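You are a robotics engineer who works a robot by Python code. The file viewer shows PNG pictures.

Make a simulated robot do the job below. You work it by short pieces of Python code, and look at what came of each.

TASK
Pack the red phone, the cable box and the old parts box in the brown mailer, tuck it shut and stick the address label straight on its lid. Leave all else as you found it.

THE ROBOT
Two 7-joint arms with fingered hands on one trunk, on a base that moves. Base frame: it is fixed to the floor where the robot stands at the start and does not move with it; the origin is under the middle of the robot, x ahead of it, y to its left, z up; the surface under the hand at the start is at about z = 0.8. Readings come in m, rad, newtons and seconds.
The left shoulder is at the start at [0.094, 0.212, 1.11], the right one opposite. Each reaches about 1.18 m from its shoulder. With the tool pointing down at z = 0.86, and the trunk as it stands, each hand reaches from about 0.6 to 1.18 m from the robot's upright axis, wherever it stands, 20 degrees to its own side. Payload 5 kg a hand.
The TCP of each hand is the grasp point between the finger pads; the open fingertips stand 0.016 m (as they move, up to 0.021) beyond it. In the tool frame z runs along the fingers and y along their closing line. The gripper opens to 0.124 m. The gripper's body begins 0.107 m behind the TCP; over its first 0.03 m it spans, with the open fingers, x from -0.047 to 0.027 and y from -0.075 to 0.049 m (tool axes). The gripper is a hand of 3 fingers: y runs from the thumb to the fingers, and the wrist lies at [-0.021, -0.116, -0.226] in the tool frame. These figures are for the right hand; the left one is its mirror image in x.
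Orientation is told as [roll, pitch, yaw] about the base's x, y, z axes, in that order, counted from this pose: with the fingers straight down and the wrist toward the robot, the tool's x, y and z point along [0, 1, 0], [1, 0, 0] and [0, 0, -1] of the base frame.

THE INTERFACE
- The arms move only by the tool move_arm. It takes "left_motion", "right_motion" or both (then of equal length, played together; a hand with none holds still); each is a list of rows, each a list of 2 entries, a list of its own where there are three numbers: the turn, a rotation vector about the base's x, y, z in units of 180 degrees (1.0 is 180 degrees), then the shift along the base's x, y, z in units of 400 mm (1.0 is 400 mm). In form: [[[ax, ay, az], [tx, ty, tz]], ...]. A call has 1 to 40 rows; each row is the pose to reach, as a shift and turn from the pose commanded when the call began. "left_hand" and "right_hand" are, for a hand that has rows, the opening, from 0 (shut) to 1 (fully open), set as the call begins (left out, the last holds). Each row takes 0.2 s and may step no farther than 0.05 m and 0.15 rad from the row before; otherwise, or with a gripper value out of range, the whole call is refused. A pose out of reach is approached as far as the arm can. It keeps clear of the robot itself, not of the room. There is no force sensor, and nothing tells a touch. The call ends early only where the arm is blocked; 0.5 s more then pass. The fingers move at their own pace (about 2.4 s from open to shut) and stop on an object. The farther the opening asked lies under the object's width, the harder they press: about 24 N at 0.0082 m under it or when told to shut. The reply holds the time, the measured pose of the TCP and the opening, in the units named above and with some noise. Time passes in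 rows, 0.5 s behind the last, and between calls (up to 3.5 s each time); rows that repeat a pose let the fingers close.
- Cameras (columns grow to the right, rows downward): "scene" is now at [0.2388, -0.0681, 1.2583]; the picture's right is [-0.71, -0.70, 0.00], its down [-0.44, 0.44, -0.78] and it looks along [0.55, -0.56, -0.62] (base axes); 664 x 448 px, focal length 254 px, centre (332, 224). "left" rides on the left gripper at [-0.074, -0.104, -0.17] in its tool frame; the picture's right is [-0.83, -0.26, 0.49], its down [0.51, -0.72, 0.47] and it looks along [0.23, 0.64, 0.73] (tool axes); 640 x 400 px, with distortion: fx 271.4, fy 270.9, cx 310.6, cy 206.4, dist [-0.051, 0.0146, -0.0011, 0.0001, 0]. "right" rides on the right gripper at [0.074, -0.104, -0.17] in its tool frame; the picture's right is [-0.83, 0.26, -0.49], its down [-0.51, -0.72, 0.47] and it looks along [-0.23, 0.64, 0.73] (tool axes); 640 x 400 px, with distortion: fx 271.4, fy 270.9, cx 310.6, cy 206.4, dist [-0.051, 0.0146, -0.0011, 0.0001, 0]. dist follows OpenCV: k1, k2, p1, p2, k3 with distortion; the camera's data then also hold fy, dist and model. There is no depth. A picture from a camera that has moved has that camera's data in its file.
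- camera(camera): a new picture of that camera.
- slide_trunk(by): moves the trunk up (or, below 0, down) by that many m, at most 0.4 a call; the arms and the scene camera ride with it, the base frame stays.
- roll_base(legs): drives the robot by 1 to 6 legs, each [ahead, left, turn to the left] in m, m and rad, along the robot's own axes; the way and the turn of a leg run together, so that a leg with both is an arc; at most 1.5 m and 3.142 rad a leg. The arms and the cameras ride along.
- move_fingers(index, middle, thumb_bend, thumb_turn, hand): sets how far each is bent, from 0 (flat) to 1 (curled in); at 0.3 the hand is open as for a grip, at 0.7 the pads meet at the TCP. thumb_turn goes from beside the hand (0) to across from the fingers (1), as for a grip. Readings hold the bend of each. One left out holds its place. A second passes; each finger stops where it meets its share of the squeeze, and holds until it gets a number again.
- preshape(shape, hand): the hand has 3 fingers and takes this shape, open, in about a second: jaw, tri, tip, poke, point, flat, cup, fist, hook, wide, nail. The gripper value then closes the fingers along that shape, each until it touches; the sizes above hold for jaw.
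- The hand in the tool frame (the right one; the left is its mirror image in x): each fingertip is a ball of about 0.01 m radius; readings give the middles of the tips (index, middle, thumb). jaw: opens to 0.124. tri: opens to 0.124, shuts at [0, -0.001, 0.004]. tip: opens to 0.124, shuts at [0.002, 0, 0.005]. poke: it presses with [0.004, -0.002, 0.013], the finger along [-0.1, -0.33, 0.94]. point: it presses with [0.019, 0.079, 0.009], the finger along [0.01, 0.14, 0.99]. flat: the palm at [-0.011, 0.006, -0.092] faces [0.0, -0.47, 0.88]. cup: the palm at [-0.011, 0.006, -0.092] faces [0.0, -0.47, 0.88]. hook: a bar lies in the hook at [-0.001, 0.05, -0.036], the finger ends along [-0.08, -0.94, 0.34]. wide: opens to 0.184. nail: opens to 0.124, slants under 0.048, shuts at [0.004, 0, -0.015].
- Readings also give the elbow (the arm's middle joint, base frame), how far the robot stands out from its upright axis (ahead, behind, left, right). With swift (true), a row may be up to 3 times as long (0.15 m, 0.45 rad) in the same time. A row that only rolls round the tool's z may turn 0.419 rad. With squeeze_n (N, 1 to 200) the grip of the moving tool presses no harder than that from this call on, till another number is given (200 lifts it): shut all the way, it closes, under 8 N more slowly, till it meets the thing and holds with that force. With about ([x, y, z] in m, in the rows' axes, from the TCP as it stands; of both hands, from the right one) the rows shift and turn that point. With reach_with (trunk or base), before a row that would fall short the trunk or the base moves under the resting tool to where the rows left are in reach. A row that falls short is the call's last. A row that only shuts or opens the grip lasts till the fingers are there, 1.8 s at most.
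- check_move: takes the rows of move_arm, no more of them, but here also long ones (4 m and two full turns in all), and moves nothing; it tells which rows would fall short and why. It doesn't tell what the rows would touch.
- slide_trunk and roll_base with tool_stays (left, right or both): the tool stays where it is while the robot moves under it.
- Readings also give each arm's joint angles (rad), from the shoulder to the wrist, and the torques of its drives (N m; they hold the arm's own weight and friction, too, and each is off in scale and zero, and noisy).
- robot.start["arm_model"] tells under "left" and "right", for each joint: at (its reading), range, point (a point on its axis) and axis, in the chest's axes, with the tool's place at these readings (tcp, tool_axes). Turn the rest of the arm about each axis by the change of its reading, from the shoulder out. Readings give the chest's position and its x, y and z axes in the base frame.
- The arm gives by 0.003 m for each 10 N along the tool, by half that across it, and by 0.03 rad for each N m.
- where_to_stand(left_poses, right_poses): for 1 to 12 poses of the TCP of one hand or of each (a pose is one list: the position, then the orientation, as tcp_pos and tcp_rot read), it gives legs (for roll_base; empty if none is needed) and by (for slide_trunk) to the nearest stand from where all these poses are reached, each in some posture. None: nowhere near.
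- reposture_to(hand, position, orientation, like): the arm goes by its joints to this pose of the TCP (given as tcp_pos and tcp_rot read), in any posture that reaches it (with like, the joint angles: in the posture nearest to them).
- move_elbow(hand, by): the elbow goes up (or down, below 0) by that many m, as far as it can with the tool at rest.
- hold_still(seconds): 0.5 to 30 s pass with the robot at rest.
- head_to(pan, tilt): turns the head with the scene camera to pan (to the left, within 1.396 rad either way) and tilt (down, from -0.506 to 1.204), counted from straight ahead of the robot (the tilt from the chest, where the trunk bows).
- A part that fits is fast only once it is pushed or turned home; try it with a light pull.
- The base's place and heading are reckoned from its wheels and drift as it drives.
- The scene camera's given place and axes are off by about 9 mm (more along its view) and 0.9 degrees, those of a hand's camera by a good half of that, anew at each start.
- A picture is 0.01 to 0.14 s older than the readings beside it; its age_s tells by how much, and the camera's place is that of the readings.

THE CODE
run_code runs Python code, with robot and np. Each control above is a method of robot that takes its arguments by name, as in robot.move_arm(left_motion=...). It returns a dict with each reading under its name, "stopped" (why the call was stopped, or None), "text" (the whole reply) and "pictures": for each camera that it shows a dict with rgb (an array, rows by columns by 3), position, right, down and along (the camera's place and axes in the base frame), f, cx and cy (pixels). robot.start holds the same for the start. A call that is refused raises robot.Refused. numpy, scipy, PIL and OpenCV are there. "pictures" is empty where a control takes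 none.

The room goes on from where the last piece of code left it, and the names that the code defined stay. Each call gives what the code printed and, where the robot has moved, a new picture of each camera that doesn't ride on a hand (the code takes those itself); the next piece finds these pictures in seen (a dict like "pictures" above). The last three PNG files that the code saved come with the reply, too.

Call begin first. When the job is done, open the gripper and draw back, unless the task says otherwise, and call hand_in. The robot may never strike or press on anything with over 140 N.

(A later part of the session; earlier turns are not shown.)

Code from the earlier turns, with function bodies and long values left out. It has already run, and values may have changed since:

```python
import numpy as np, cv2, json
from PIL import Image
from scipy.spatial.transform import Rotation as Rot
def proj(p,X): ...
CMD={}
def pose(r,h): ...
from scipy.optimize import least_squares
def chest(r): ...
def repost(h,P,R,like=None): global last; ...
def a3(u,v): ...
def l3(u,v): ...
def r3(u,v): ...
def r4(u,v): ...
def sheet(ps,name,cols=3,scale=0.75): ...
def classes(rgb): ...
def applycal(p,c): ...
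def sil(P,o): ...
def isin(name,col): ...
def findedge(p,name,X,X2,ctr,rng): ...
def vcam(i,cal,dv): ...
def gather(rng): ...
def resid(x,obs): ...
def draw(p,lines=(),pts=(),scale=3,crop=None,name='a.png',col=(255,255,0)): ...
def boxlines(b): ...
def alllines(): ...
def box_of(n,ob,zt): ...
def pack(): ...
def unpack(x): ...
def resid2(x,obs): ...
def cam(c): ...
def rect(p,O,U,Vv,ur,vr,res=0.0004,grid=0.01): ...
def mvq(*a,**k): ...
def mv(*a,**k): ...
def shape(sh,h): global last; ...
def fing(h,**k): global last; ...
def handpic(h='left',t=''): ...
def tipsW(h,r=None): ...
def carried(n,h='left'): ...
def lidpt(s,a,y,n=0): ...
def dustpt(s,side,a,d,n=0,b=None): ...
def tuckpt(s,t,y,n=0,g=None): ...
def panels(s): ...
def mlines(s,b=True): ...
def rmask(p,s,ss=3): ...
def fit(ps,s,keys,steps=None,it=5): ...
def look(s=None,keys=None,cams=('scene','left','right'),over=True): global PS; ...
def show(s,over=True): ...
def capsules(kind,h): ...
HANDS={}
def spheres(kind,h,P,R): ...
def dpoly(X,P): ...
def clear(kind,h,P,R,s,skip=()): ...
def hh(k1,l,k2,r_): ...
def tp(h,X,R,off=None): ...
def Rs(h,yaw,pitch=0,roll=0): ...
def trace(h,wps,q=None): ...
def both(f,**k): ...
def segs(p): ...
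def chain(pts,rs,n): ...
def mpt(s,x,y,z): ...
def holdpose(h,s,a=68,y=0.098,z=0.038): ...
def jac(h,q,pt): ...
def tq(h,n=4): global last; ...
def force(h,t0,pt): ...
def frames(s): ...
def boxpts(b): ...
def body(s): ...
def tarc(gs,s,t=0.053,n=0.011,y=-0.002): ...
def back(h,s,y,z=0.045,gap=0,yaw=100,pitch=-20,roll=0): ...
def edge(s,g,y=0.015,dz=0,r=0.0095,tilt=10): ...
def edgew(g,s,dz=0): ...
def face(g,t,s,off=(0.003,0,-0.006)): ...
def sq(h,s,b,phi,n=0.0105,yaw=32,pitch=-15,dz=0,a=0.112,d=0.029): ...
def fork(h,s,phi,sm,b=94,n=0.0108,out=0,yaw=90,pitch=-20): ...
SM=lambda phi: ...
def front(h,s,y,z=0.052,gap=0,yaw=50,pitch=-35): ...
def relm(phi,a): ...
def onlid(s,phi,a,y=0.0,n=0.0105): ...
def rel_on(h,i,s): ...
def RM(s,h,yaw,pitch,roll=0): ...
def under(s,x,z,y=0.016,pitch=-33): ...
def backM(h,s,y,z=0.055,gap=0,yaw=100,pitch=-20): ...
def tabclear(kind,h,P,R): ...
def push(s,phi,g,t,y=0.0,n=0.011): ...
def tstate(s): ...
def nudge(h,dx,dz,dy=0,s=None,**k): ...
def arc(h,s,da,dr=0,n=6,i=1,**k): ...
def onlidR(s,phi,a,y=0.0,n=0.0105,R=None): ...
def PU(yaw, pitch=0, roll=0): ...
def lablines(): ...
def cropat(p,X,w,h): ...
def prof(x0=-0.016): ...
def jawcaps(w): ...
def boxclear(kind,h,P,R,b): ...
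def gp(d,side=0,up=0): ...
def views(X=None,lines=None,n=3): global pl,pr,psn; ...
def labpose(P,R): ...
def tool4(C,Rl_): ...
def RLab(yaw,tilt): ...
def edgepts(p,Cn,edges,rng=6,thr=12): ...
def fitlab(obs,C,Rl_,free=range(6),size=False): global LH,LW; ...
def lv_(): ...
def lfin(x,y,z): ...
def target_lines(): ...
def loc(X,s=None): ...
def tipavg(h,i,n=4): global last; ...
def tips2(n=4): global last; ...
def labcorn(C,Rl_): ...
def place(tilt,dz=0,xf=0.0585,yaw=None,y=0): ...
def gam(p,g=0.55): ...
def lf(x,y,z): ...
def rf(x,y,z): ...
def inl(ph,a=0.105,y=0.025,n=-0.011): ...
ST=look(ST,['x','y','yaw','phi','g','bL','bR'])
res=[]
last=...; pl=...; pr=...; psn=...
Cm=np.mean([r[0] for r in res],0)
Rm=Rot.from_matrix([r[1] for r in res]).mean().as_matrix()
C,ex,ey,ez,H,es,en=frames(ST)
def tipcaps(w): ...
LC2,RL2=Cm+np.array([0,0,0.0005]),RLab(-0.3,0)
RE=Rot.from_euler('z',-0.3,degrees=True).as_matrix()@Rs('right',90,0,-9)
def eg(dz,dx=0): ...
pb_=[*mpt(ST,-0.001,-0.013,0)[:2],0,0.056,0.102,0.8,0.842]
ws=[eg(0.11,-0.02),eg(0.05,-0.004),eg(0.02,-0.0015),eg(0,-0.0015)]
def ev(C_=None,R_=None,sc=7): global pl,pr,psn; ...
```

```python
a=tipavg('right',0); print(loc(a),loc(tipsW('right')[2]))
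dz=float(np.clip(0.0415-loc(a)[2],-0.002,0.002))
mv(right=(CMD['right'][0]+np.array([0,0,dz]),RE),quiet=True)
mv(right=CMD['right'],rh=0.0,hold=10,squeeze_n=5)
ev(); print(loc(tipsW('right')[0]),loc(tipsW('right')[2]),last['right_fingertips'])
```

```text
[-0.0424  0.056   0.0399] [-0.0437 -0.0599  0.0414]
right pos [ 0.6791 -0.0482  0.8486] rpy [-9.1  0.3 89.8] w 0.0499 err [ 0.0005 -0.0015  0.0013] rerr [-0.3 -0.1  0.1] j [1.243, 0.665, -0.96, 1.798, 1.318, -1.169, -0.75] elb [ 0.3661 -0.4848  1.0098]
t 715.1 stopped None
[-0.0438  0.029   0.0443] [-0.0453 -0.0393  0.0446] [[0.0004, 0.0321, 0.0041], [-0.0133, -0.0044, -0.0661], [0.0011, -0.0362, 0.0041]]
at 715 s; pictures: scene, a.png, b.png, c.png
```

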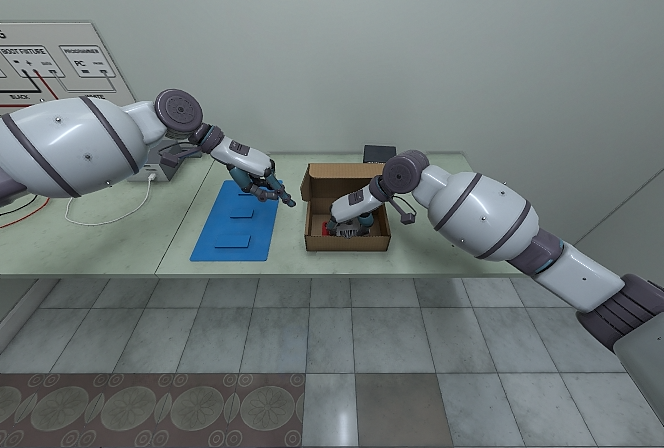

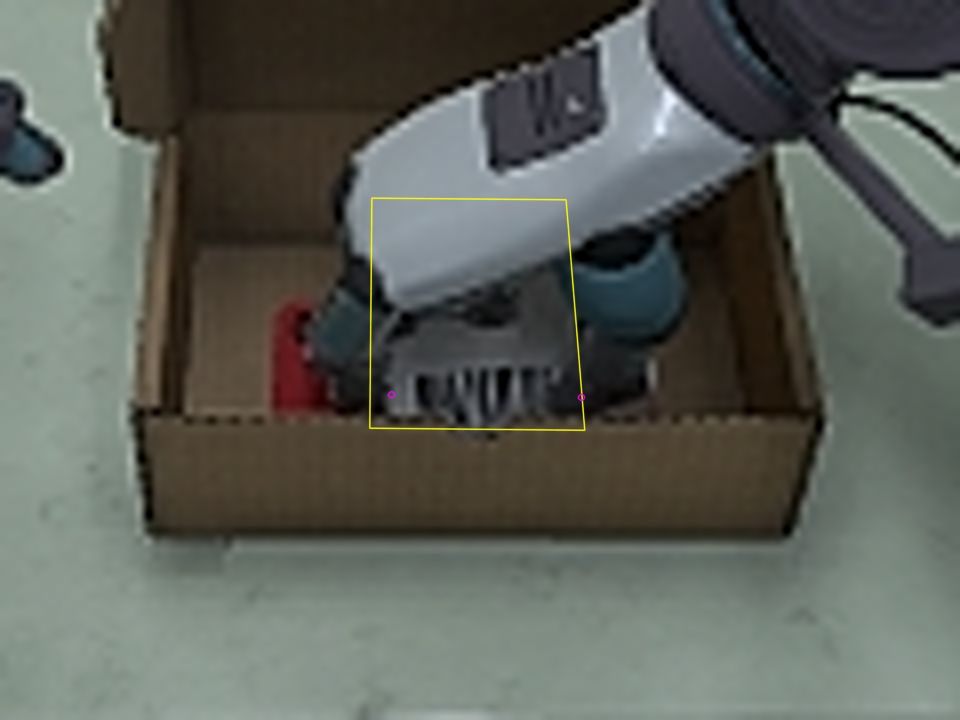

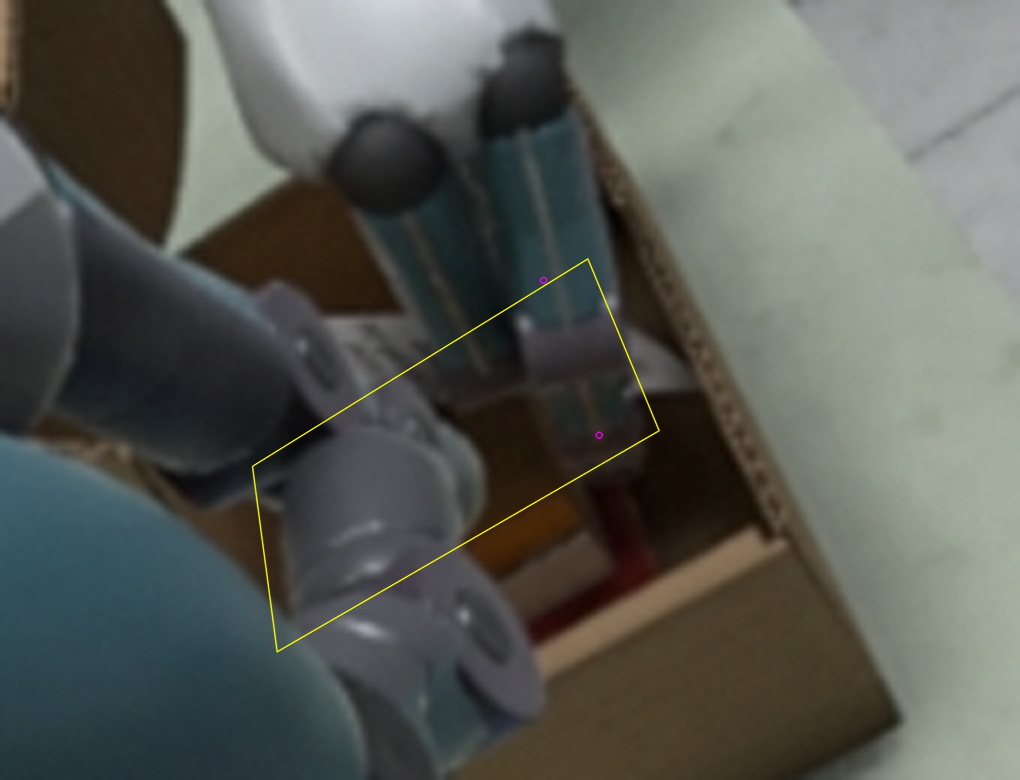

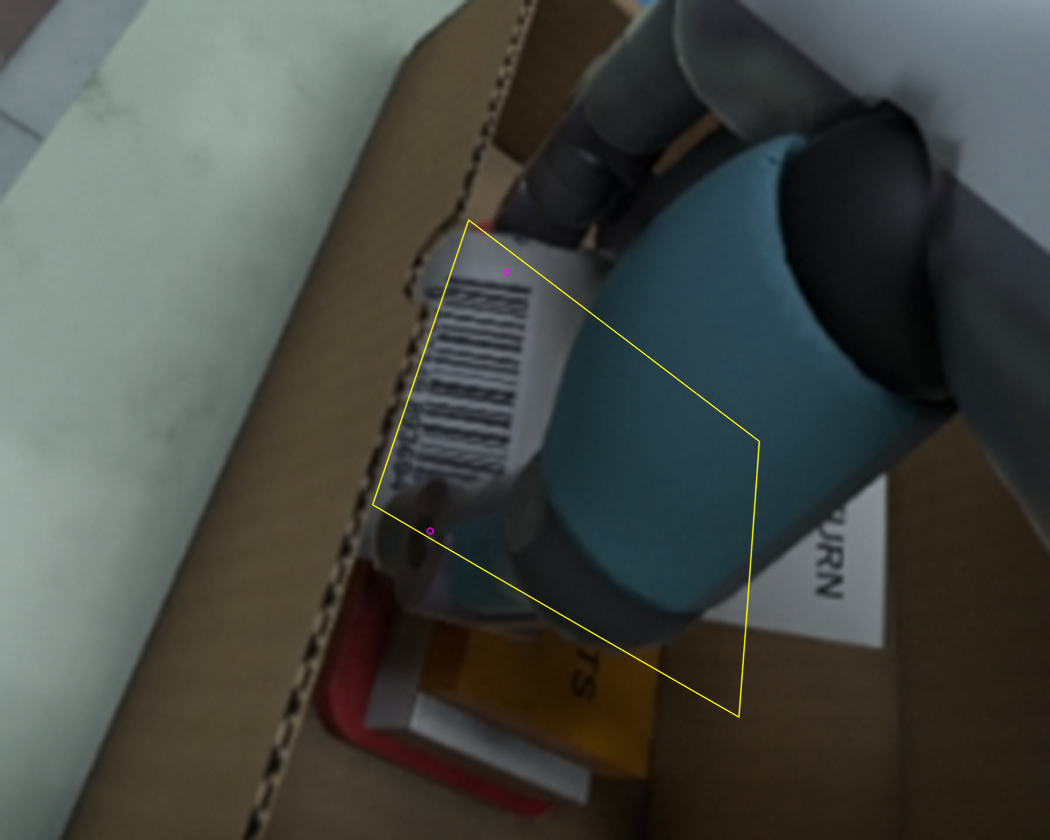

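```python
last=robot.hold_still(seconds=1); print(last['right_fingertips'],last['right_bend'])
pl=cam('left'); pr=cam('right'); psn=cam('scene')
crR=(250,120,560,380); crL=cropat(pl,mpt(ST,-0.01,0,0.05),150,110); crS=cropat(psn,mpt(ST,-0.01,0,0.06),100,75); print(crR,crL,crS)
draw(gam(psn),[],[],scale=10,crop=crS,name='a.png'); draw(gam(pl),[],[],scale=7,crop=crL,name='b.png'); draw(gam(pr),[],[],scale=4,crop=crR,name='c.png')
```

```text
[[0.0004, 0.0321, 0.0041], [-0.0127, -0.0039, -0.0675], [0.0011, -0.0362, 0.0041]] [0.55, 0.99, 0.54, 1.0]
(250, 120, 560, 380) (231, 120, 381, 230) (296, 184, 396, 259)
at 716 s; pictures: scene, a.png, b.png, c.png
```

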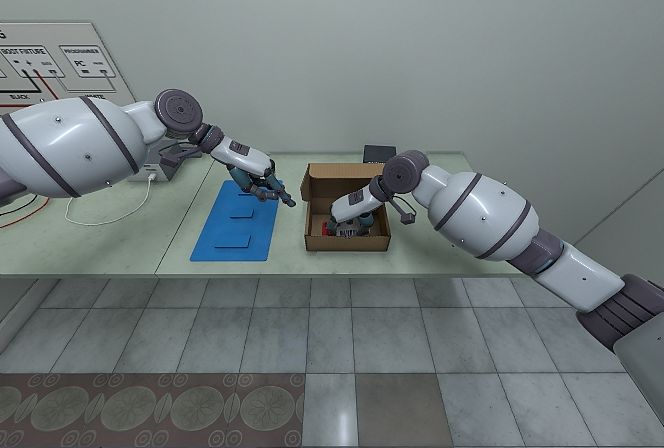

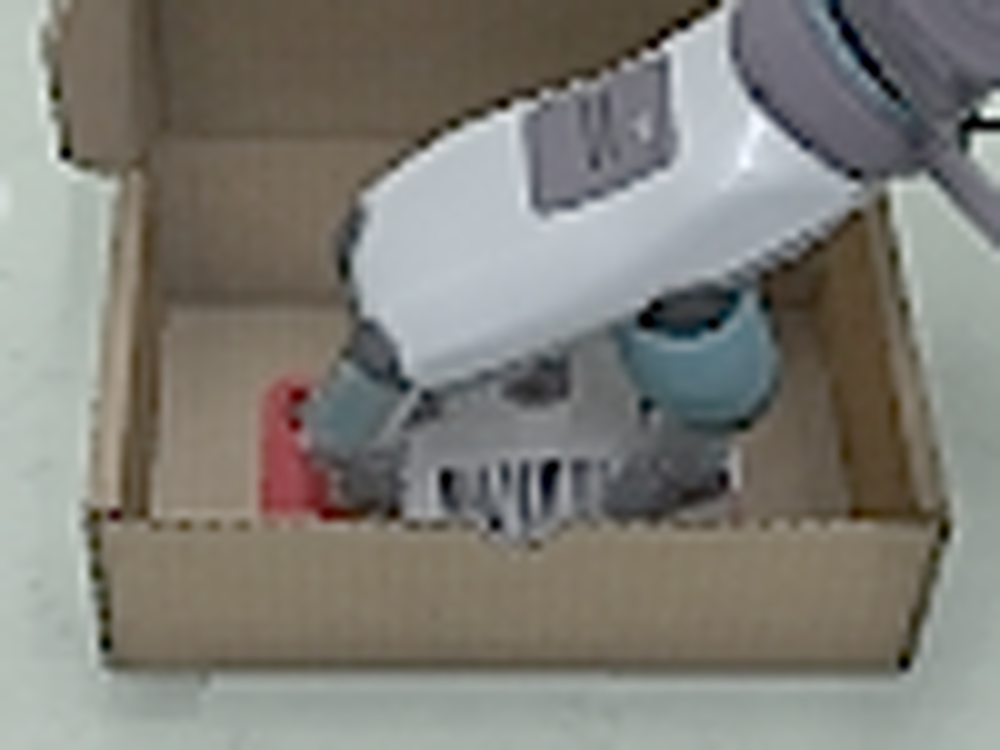

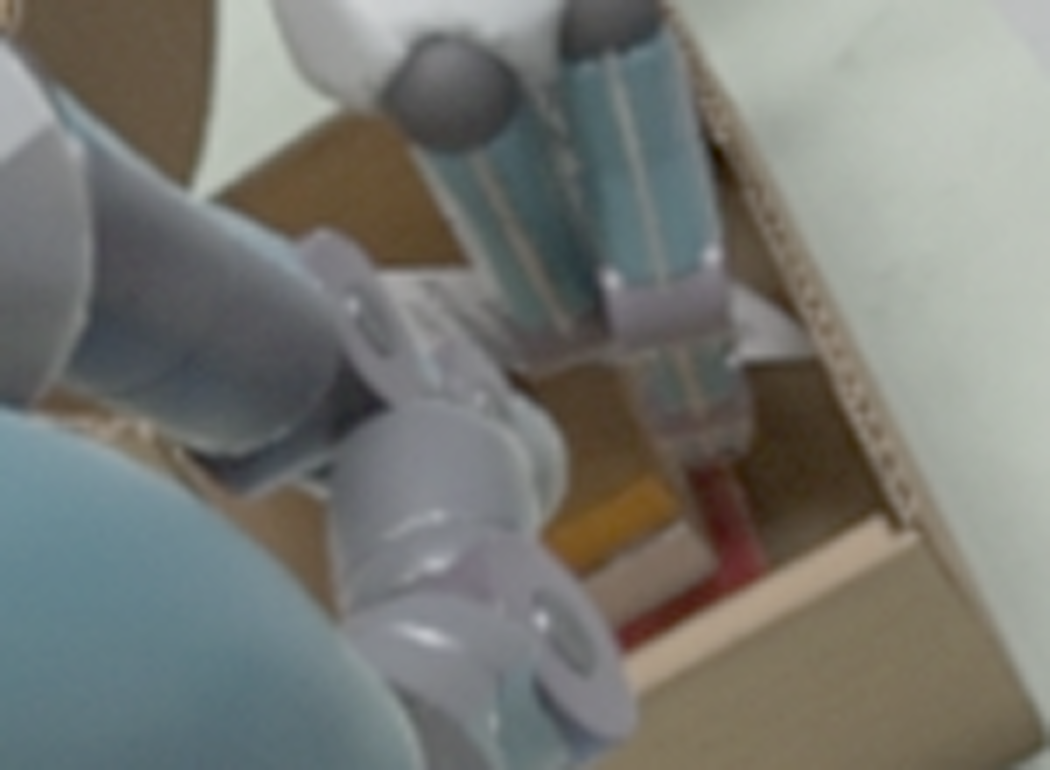

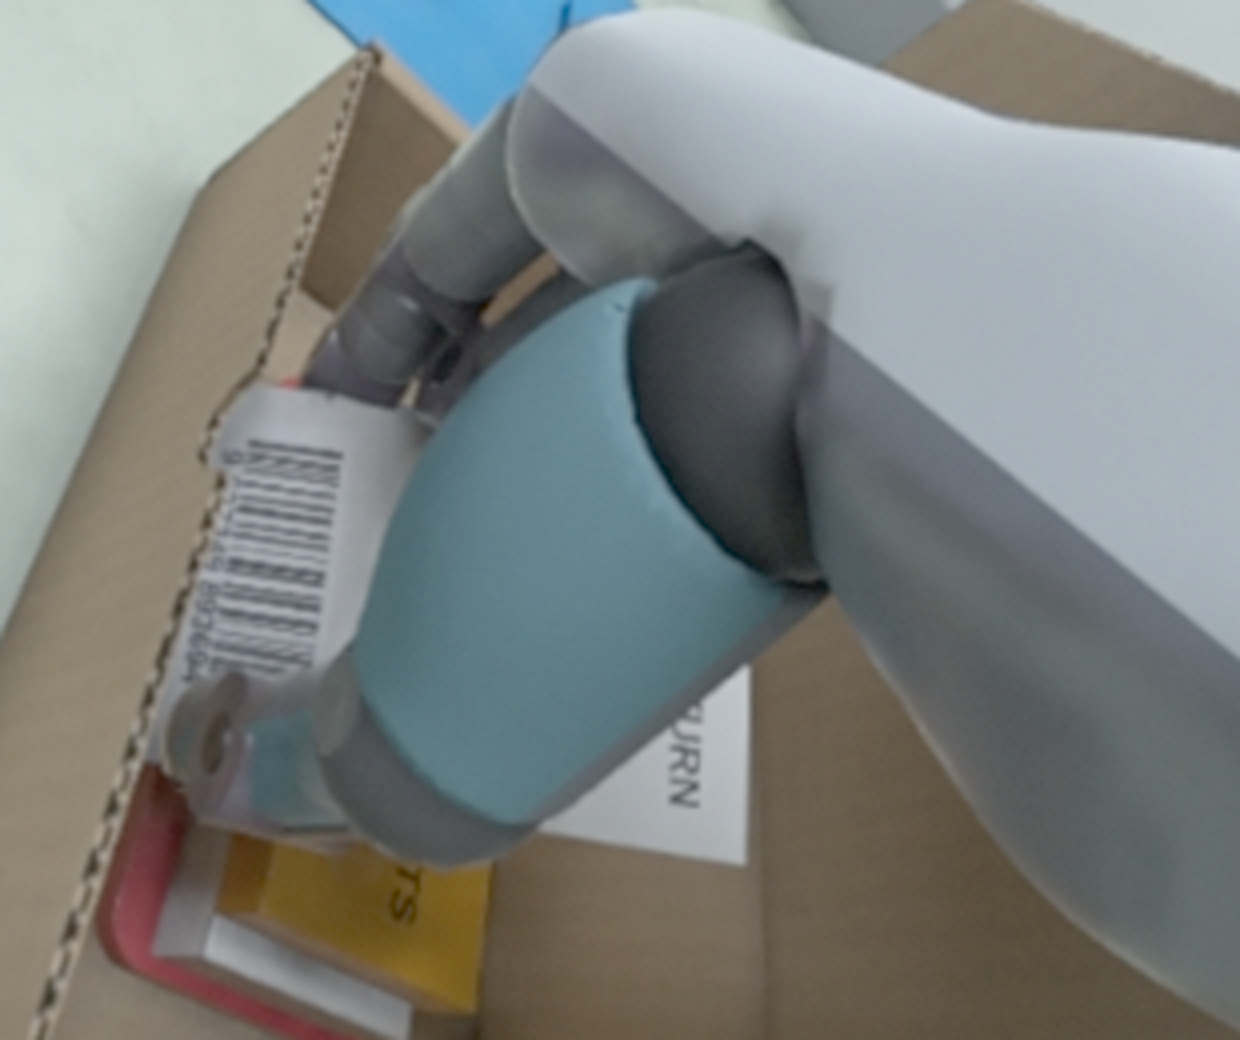

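```python
def px(cr,sc,u,v): return np.array([cr[0]+u/sc,cr[1]+v/sc])
def fitlab2(ob,C0,R0_,show_=True):
    def mk(x): return C0+x[:3],Rot.from_rotvec(x[3:]).as_matrix()@R0_
    def f(x):
        Cn=labcorn(*mk(x)); r=[]
        for p,e,u in ob:
            if isinstance(e,tuple): r+=list(proj(p,Cn[e[0]])[0]-u); continue
            U=proj(p,np.linspace(Cn[e],Cn[e+1],30)); i=np.clip(np.linalg.norm(U-u,axis=1).argmin(),0,28); d=U[i+1]-U[i]; d/=np.linalg.norm(d); r.append(d[0]*(u-U[i])[1]-d[1]*(u-U[i])[0])
        return np.r_[r,x[:3]*10,x[3:]*0.3]
    s_=least_squares(f,np.zeros(6),x_scale=[0.01]*3+[0.1]*3); C_,R_=mk(s_.x)
    print('res',s_.fun[:-6].round(1)); print(loc(C_),Rot.from_matrix(R_).as_euler('ZYX',degrees=True).round(1)); print('corners',[loc(c).tolist() for c in labcorn(C_,R_)[:4]]); return C_,R_
ob=[(pr,(1,),px(crR,4,747,864)),(pr,1,px(crR,4,750,665)),(pr,0,px(crR,4,535,833)),(pr,0,px(crR,4,150,762)),(pr,2,px(crR,4,255,385)),(pr,2,px(crR,4,400,408)),
    (pl,0,px(crL,7,385,271)),(pl,0,px(crL,7,470,268)),(pl,2,px(crL,7,740,362)),(pl,2,px(crL,7,810,357)),(pl,3,px(crL,7,735,285)),(pl,3,px(crL,7,805,330))]
C3,R3=fitlab2(ob,mpt(ST,-0.005,-0.005,0.06),Rot.from_euler('ZYX',[0,-25,15],degrees=True).as_matrix())
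for i in range(3): print('tip',i,(R3.T@(tipsW('right')[i]-C3)).round(4))
S_,N_=spheres('tip','right',*pose(last,'right')); D=(S_[:,:3]-C3)@R3
for n in('mid0','mid1'): k=[i for i,m in enumerate(N_) if m==n]; j=k[np.argmin(D[k,2])]; print(n,D[j].round(4))
draw(gam(psn),[labcorn(C3,R3)],[],scale=10,crop=crS,name='a.png'); draw(gam(pl),[labcorn(C3,R3)],[],scale=7,crop=crL,name='b.png'); draw(gam(pr),[labcorn(C3,R3)],[],scale=4,crop=crR,name='c.png')
```

```text
res [ 0.   0.5  0.1  0.6 -0.1  0.4 -0.4  0.1  0.1  0.2 -0.  -0.3  0.3]
[-0.02   -0.0042  0.0655] [  6.2 -39.9  15.1]
corners [[-0.0542, -0.0447, 0.0206], [0.0343, -0.0359, 0.095], [0.0142, 0.0364, 0.1103], [-0.0743, 0.0275, 0.0359]]
tip 0 [-0.0292  0.0333 -0.0124]
tip 1 [0.0157 0.014  0.0524]
tip 2 [-0.0355 -0.0306  0.0107]
mid0 [0.0044 0.0472 0.0113]
mid1 [0.0044 0.0472 0.0113]
at 716 s; pictures: a.png, b.png, c.png
```

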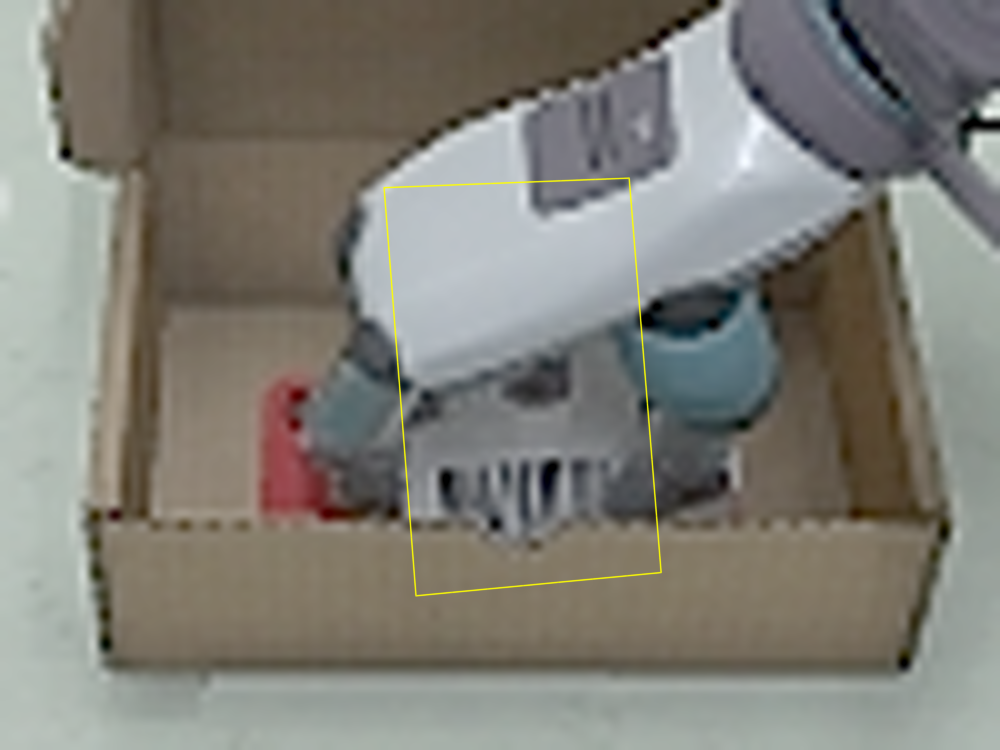

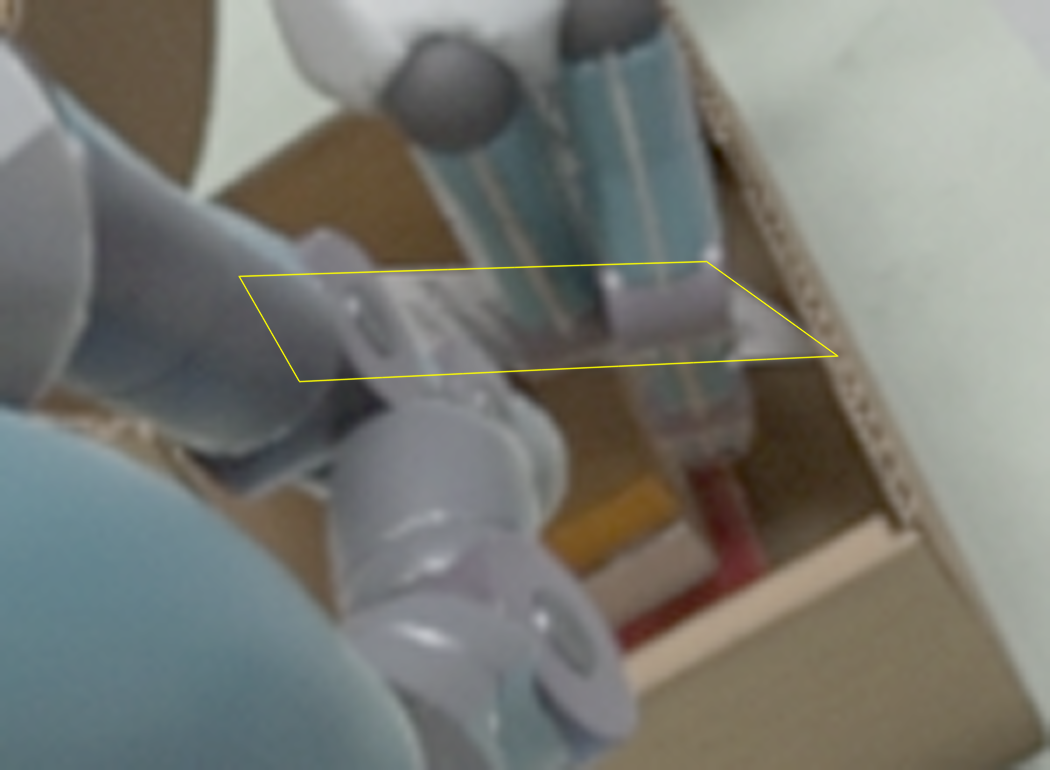

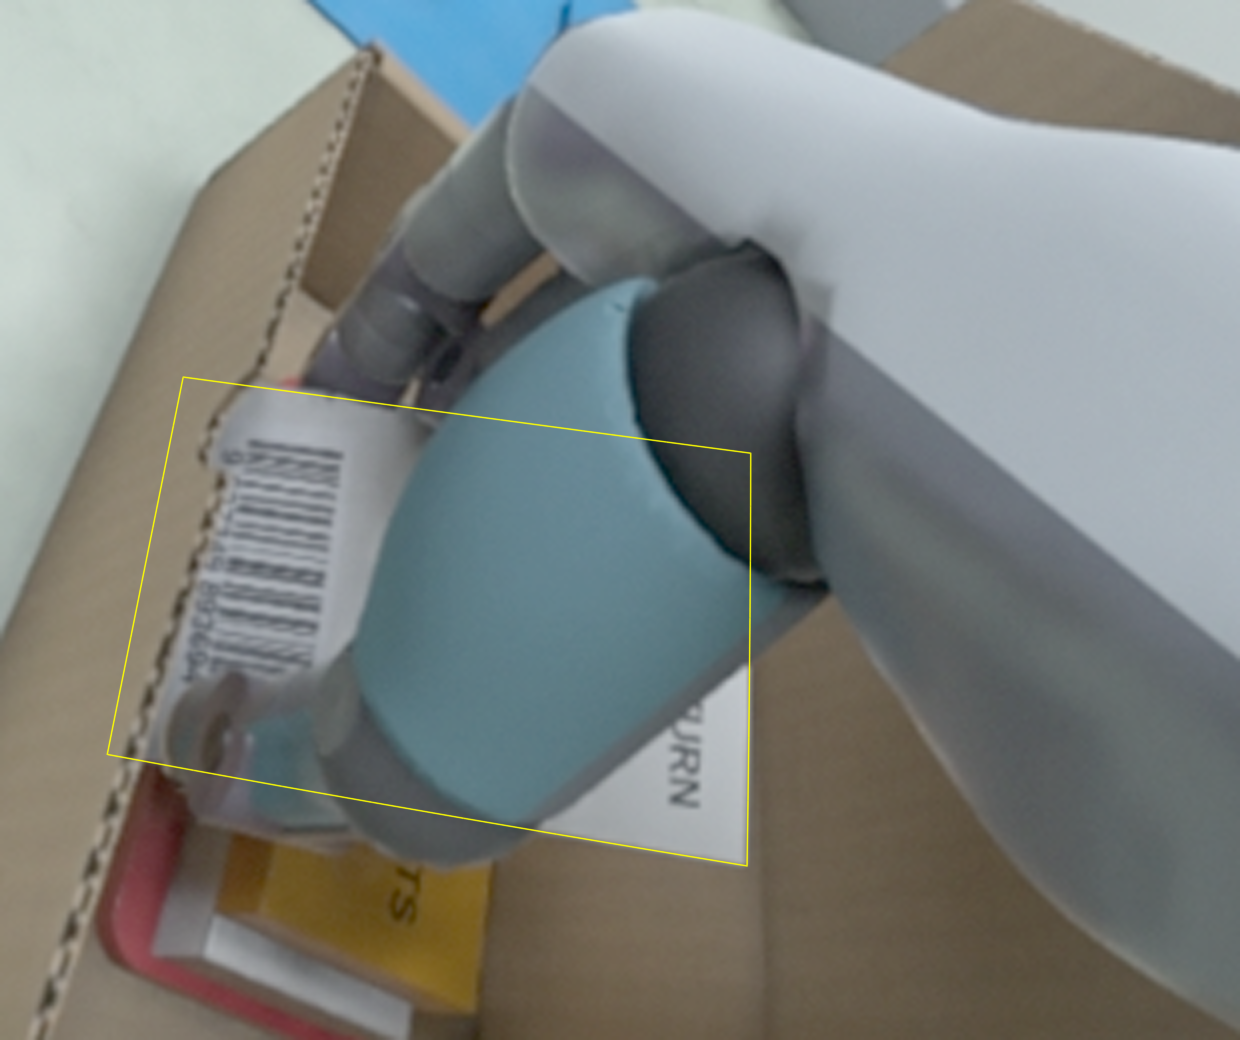

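```python
def gv(X=None,lines=(),w=(100,150,310)):
    global pl,pr,psn,crR,crL,crS
    pl=cam('left'); pr=cam('right'); psn=cam('scene'); X=tipsW('right')[[0,2]].mean(0)+np.array([0.015,0,0.0]) if X is None else X
    crR=cropat(pr,X,300,260); crL=cropat(pl,X,150,120); crS=cropat(psn,X,100,80)
    draw(gam(psn,0.7),lines,[],scale=10,crop=crS,name='a.png'); draw(gam(pl,0.7),lines,[],scale=7,crop=crL,name='b.png'); draw(gam(pr,0.7),lines,[],scale=3.5,crop=crR,name='c.png')
    print(last['right_fingertips'],[loc(t).tolist() for t in tipsW('right')[[0,2]]])
mv(right=(CMD['right'][0]+np.array([0,0,0.012]),RE),step=0.002,hold=4)
gv()
```

```text
right pos [ 0.6804 -0.0473  0.8592] rpy [-9.1  0.2 89.8] w 0.0494 err [ 0.0018 -0.0007 -0.0001] rerr [-0.2 -0.1  0.1] j [1.253, 0.667, -0.953, 1.808, 1.325, -1.182, -0.74] elb [ 0.3674 -0.4853  1.0129]
t 718.2 stopped None
[[0.0014, 0.0315, 0.0041], [-0.013, -0.0036, -0.0693], [0.0005, -0.0351, 0.0029]] [[-0.0434, 0.0293, 0.0548], [-0.0435, -0.0373, 0.0564]]
at 718 s; pictures: scene, a.png, b.png, c.png
```

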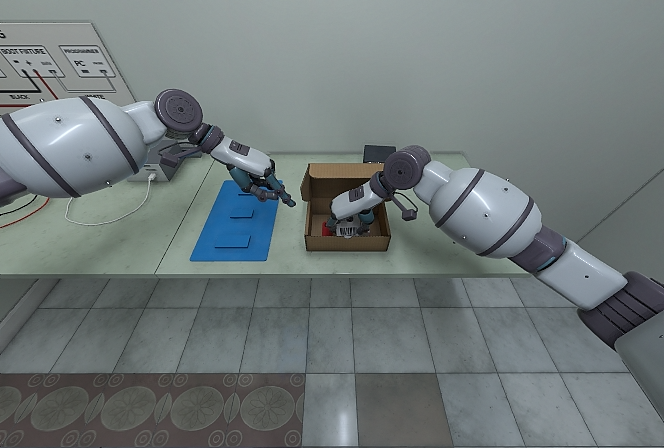

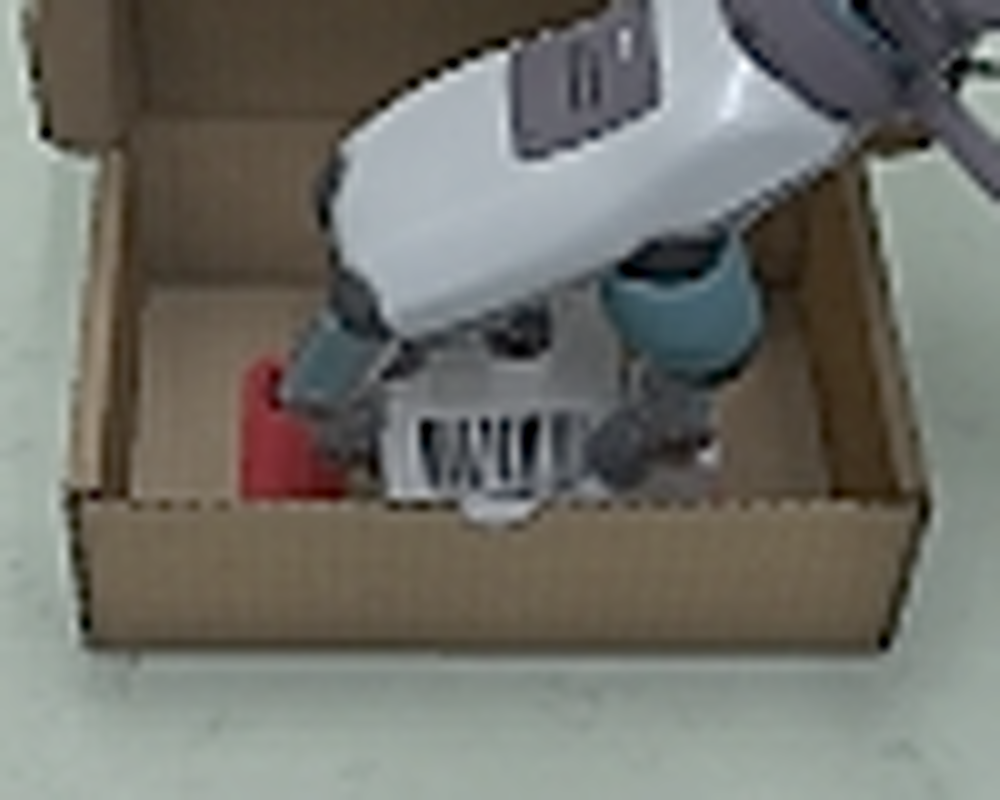

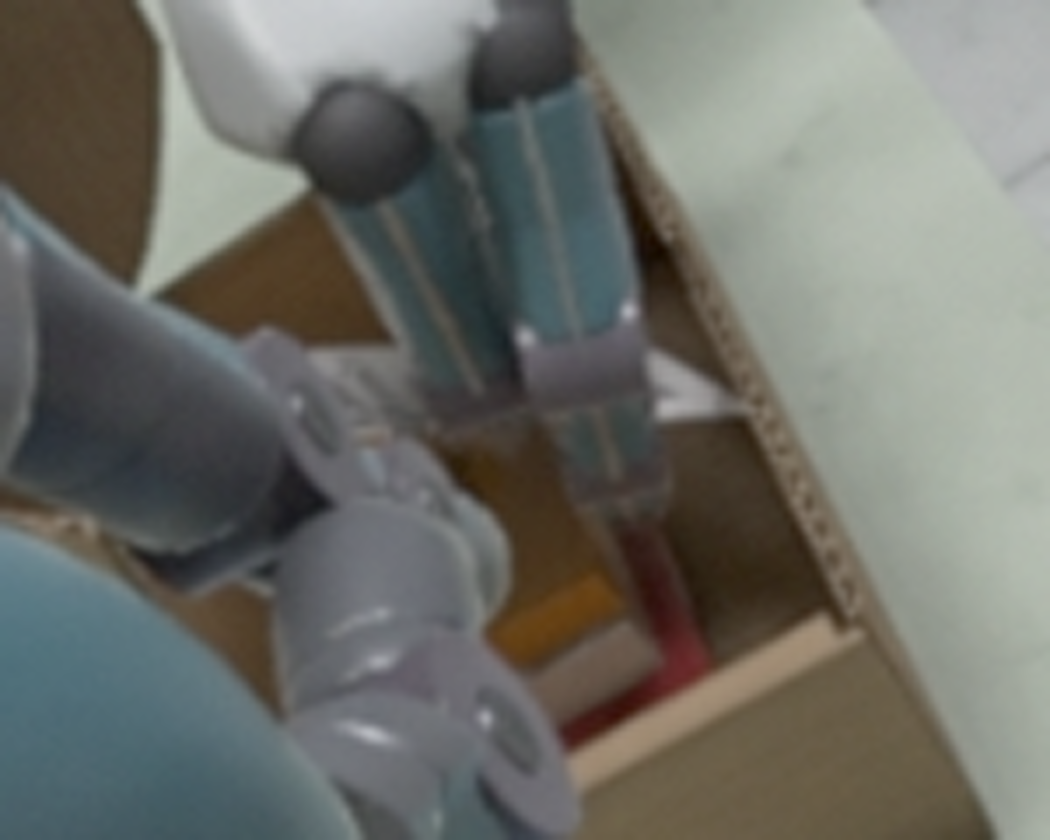

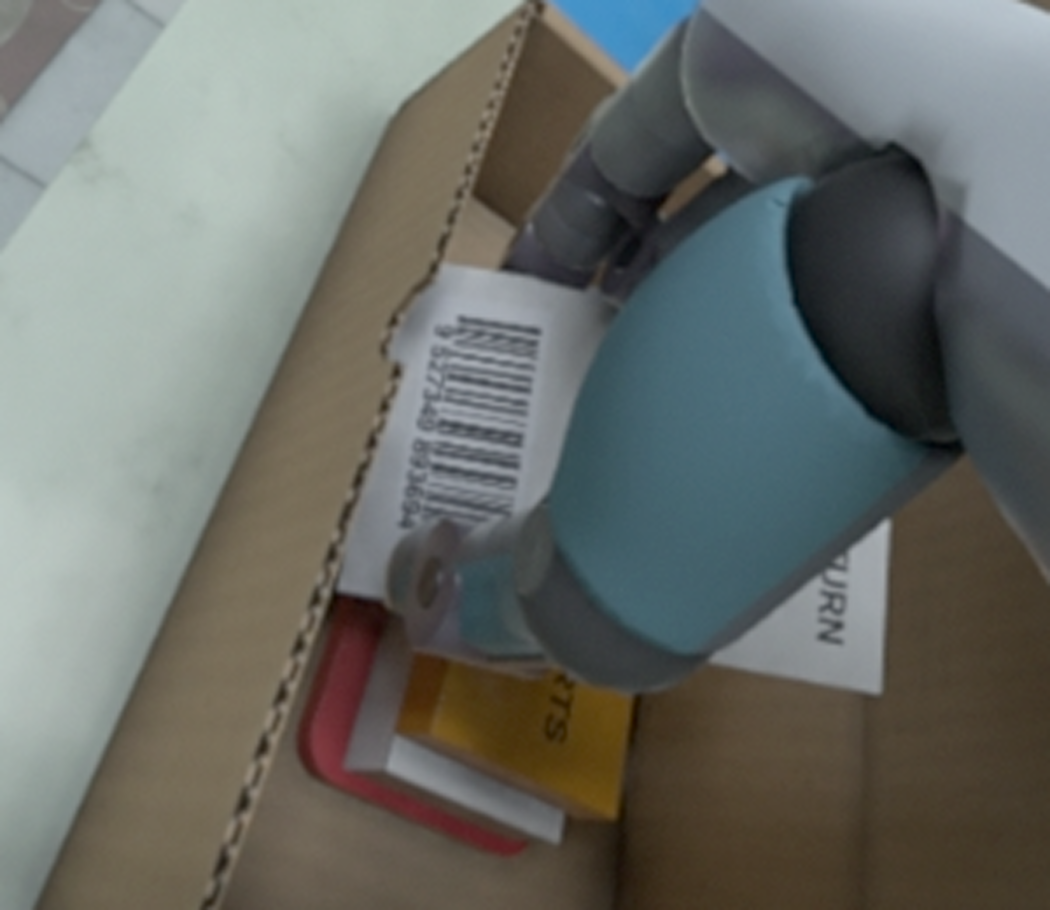

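```python
P0=CMD['right'][0]
ws=[(P0+np.array([0.002,0,0.015]),RE),(P0+np.array([0.001,0,0.048]),RE),(P0+np.array([-0.03,0,0.07]),RE)]
for w in ws: print(clear('tip','right',*w,ST),hh('point',CMD['left'],'tip',w))
mv(right=ws,step=0.005)
gv()
```

```text
{'T': (13, 'palm'), 'wF': (19, 'th2')} (59, 'idx2', 'idx0')
{'T': (8, 'palm')} (49, 'idx2', 'idx0')
{} (64, 'idx2', 'idx1')
right pos [ 0.6484 -0.0462  0.9298] rpy [-9.1  0.2 89.8] w 0.0 err [-0.0002  0.0004  0.0005] rerr [-0.2 -0.1  0.1] j [1.304, 0.707, -0.925, 1.939, 1.358, -1.251, -0.623] elb [ 0.3744 -0.502   1.0383]
t 722.3 stopped None
[[0.0037, 0.007, 0.0062], [-0.0134, -0.0046, -0.068], [-0.0005, -0.0079, 0.0035]] [[-0.0777, 0.0061, 0.1231], [-0.0741, -0.0088, 0.1264]]
at 723 s; pictures: scene, a.png, b.png, c.png
```

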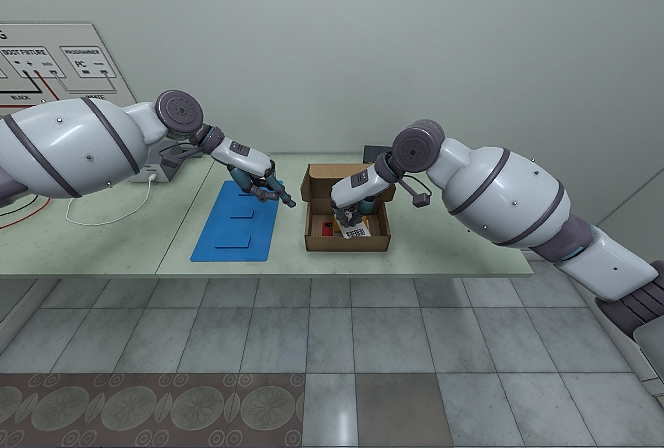

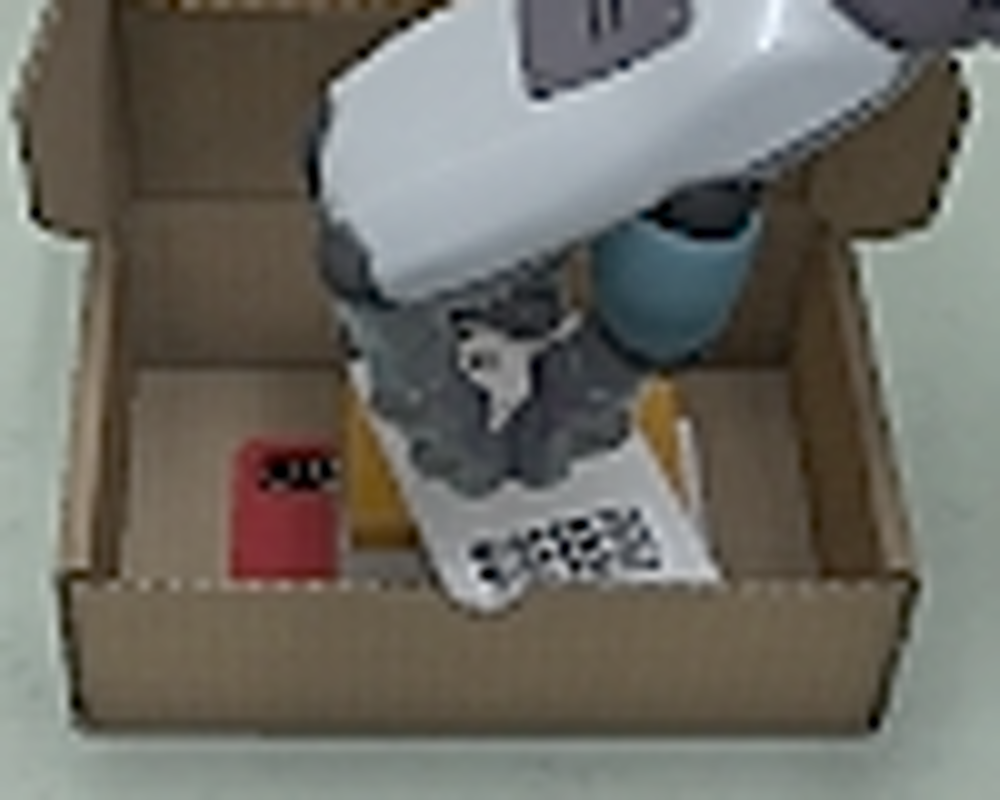

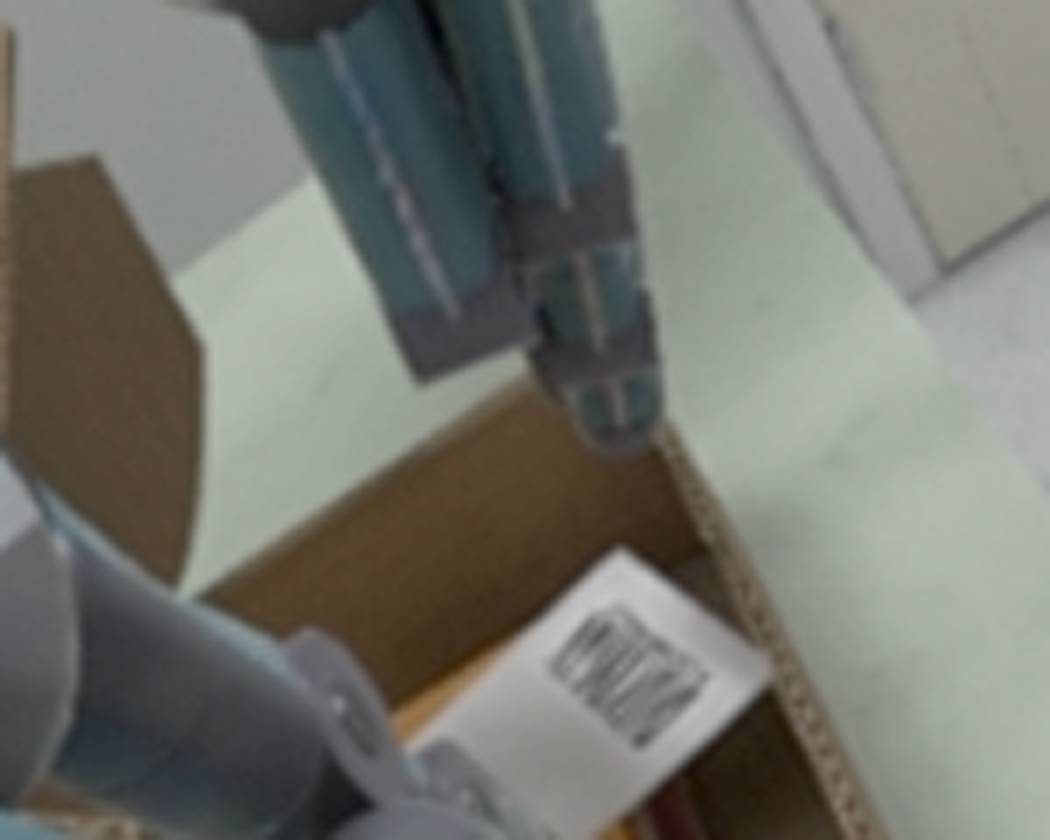

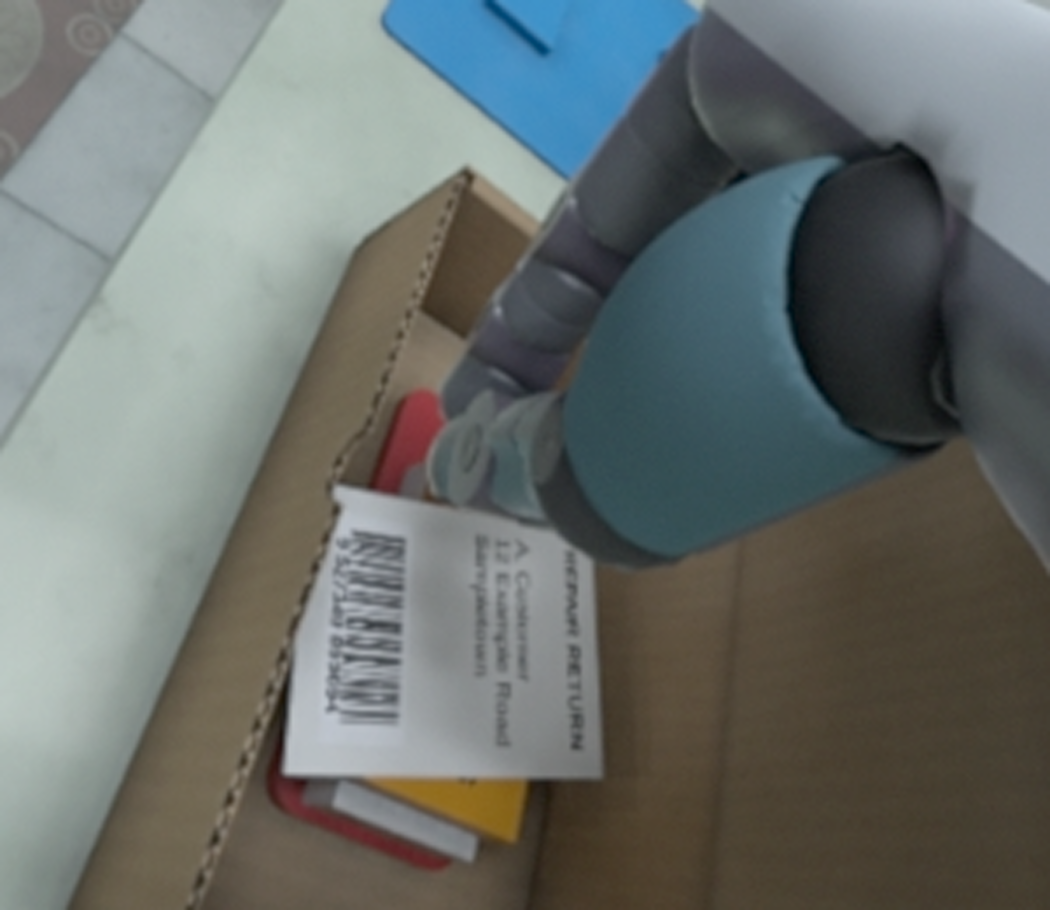

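```python
mv(right=(np.array([0.655,-0.13,0.975]),Rs('right',88,0,-15)),rh=0.5,step=0.02,quiet=True)
def labfit(C0,R0_,n=3,free=range(6),edges=None):
    global pl,pr,psn
    res=[]
    for k in range(n):
        pl=cam('left'); pr=cam('right'); psn=cam('scene'); C_,R_=(C0,R0_) if not res else res[-1]
        al=[(e,(0.05,0.95)) for e in range(4)]; E_=edges or dict(right=al,left=al,scene=al)
        res.append(fitlab([({'right':pr,'left':pl,'scene':psn}[c],E_[c]) for c in E_],C_,R_,free))
    C_,R_=res[-1]; print(loc(C_),Rot.from_matrix(R_).as_euler('ZYX',degrees=True).round(1),[loc(c).tolist() for c in labcorn(C_,R_)[:4]]); return C_,R_
pl=cam('left'); pr=cam('right'); psn=cam('scene')
ST=fit([pl,pr,psn],ST,['x','y','yaw','phi']); C,ex,ey,ez,H,es,en=frames(ST)
Image.fromarray(np.hstack([rect(gam(p,0.7),C+ez*0.0425,-ey,ex,(-0.11,0.11),(-0.08,0.08),res=0.00035) for p in(psn,pr)])).save('a.png')
```

```text
{'x': 0.724, 'y': -0.0447, 'yaw': 0.4688, 'phi': 82.5, 'bL': 73.375, 'bR': 75.25, 'g': 79.375, 'tilt': 0.0} 777
at 726 s; pictures: scene, a.png
```

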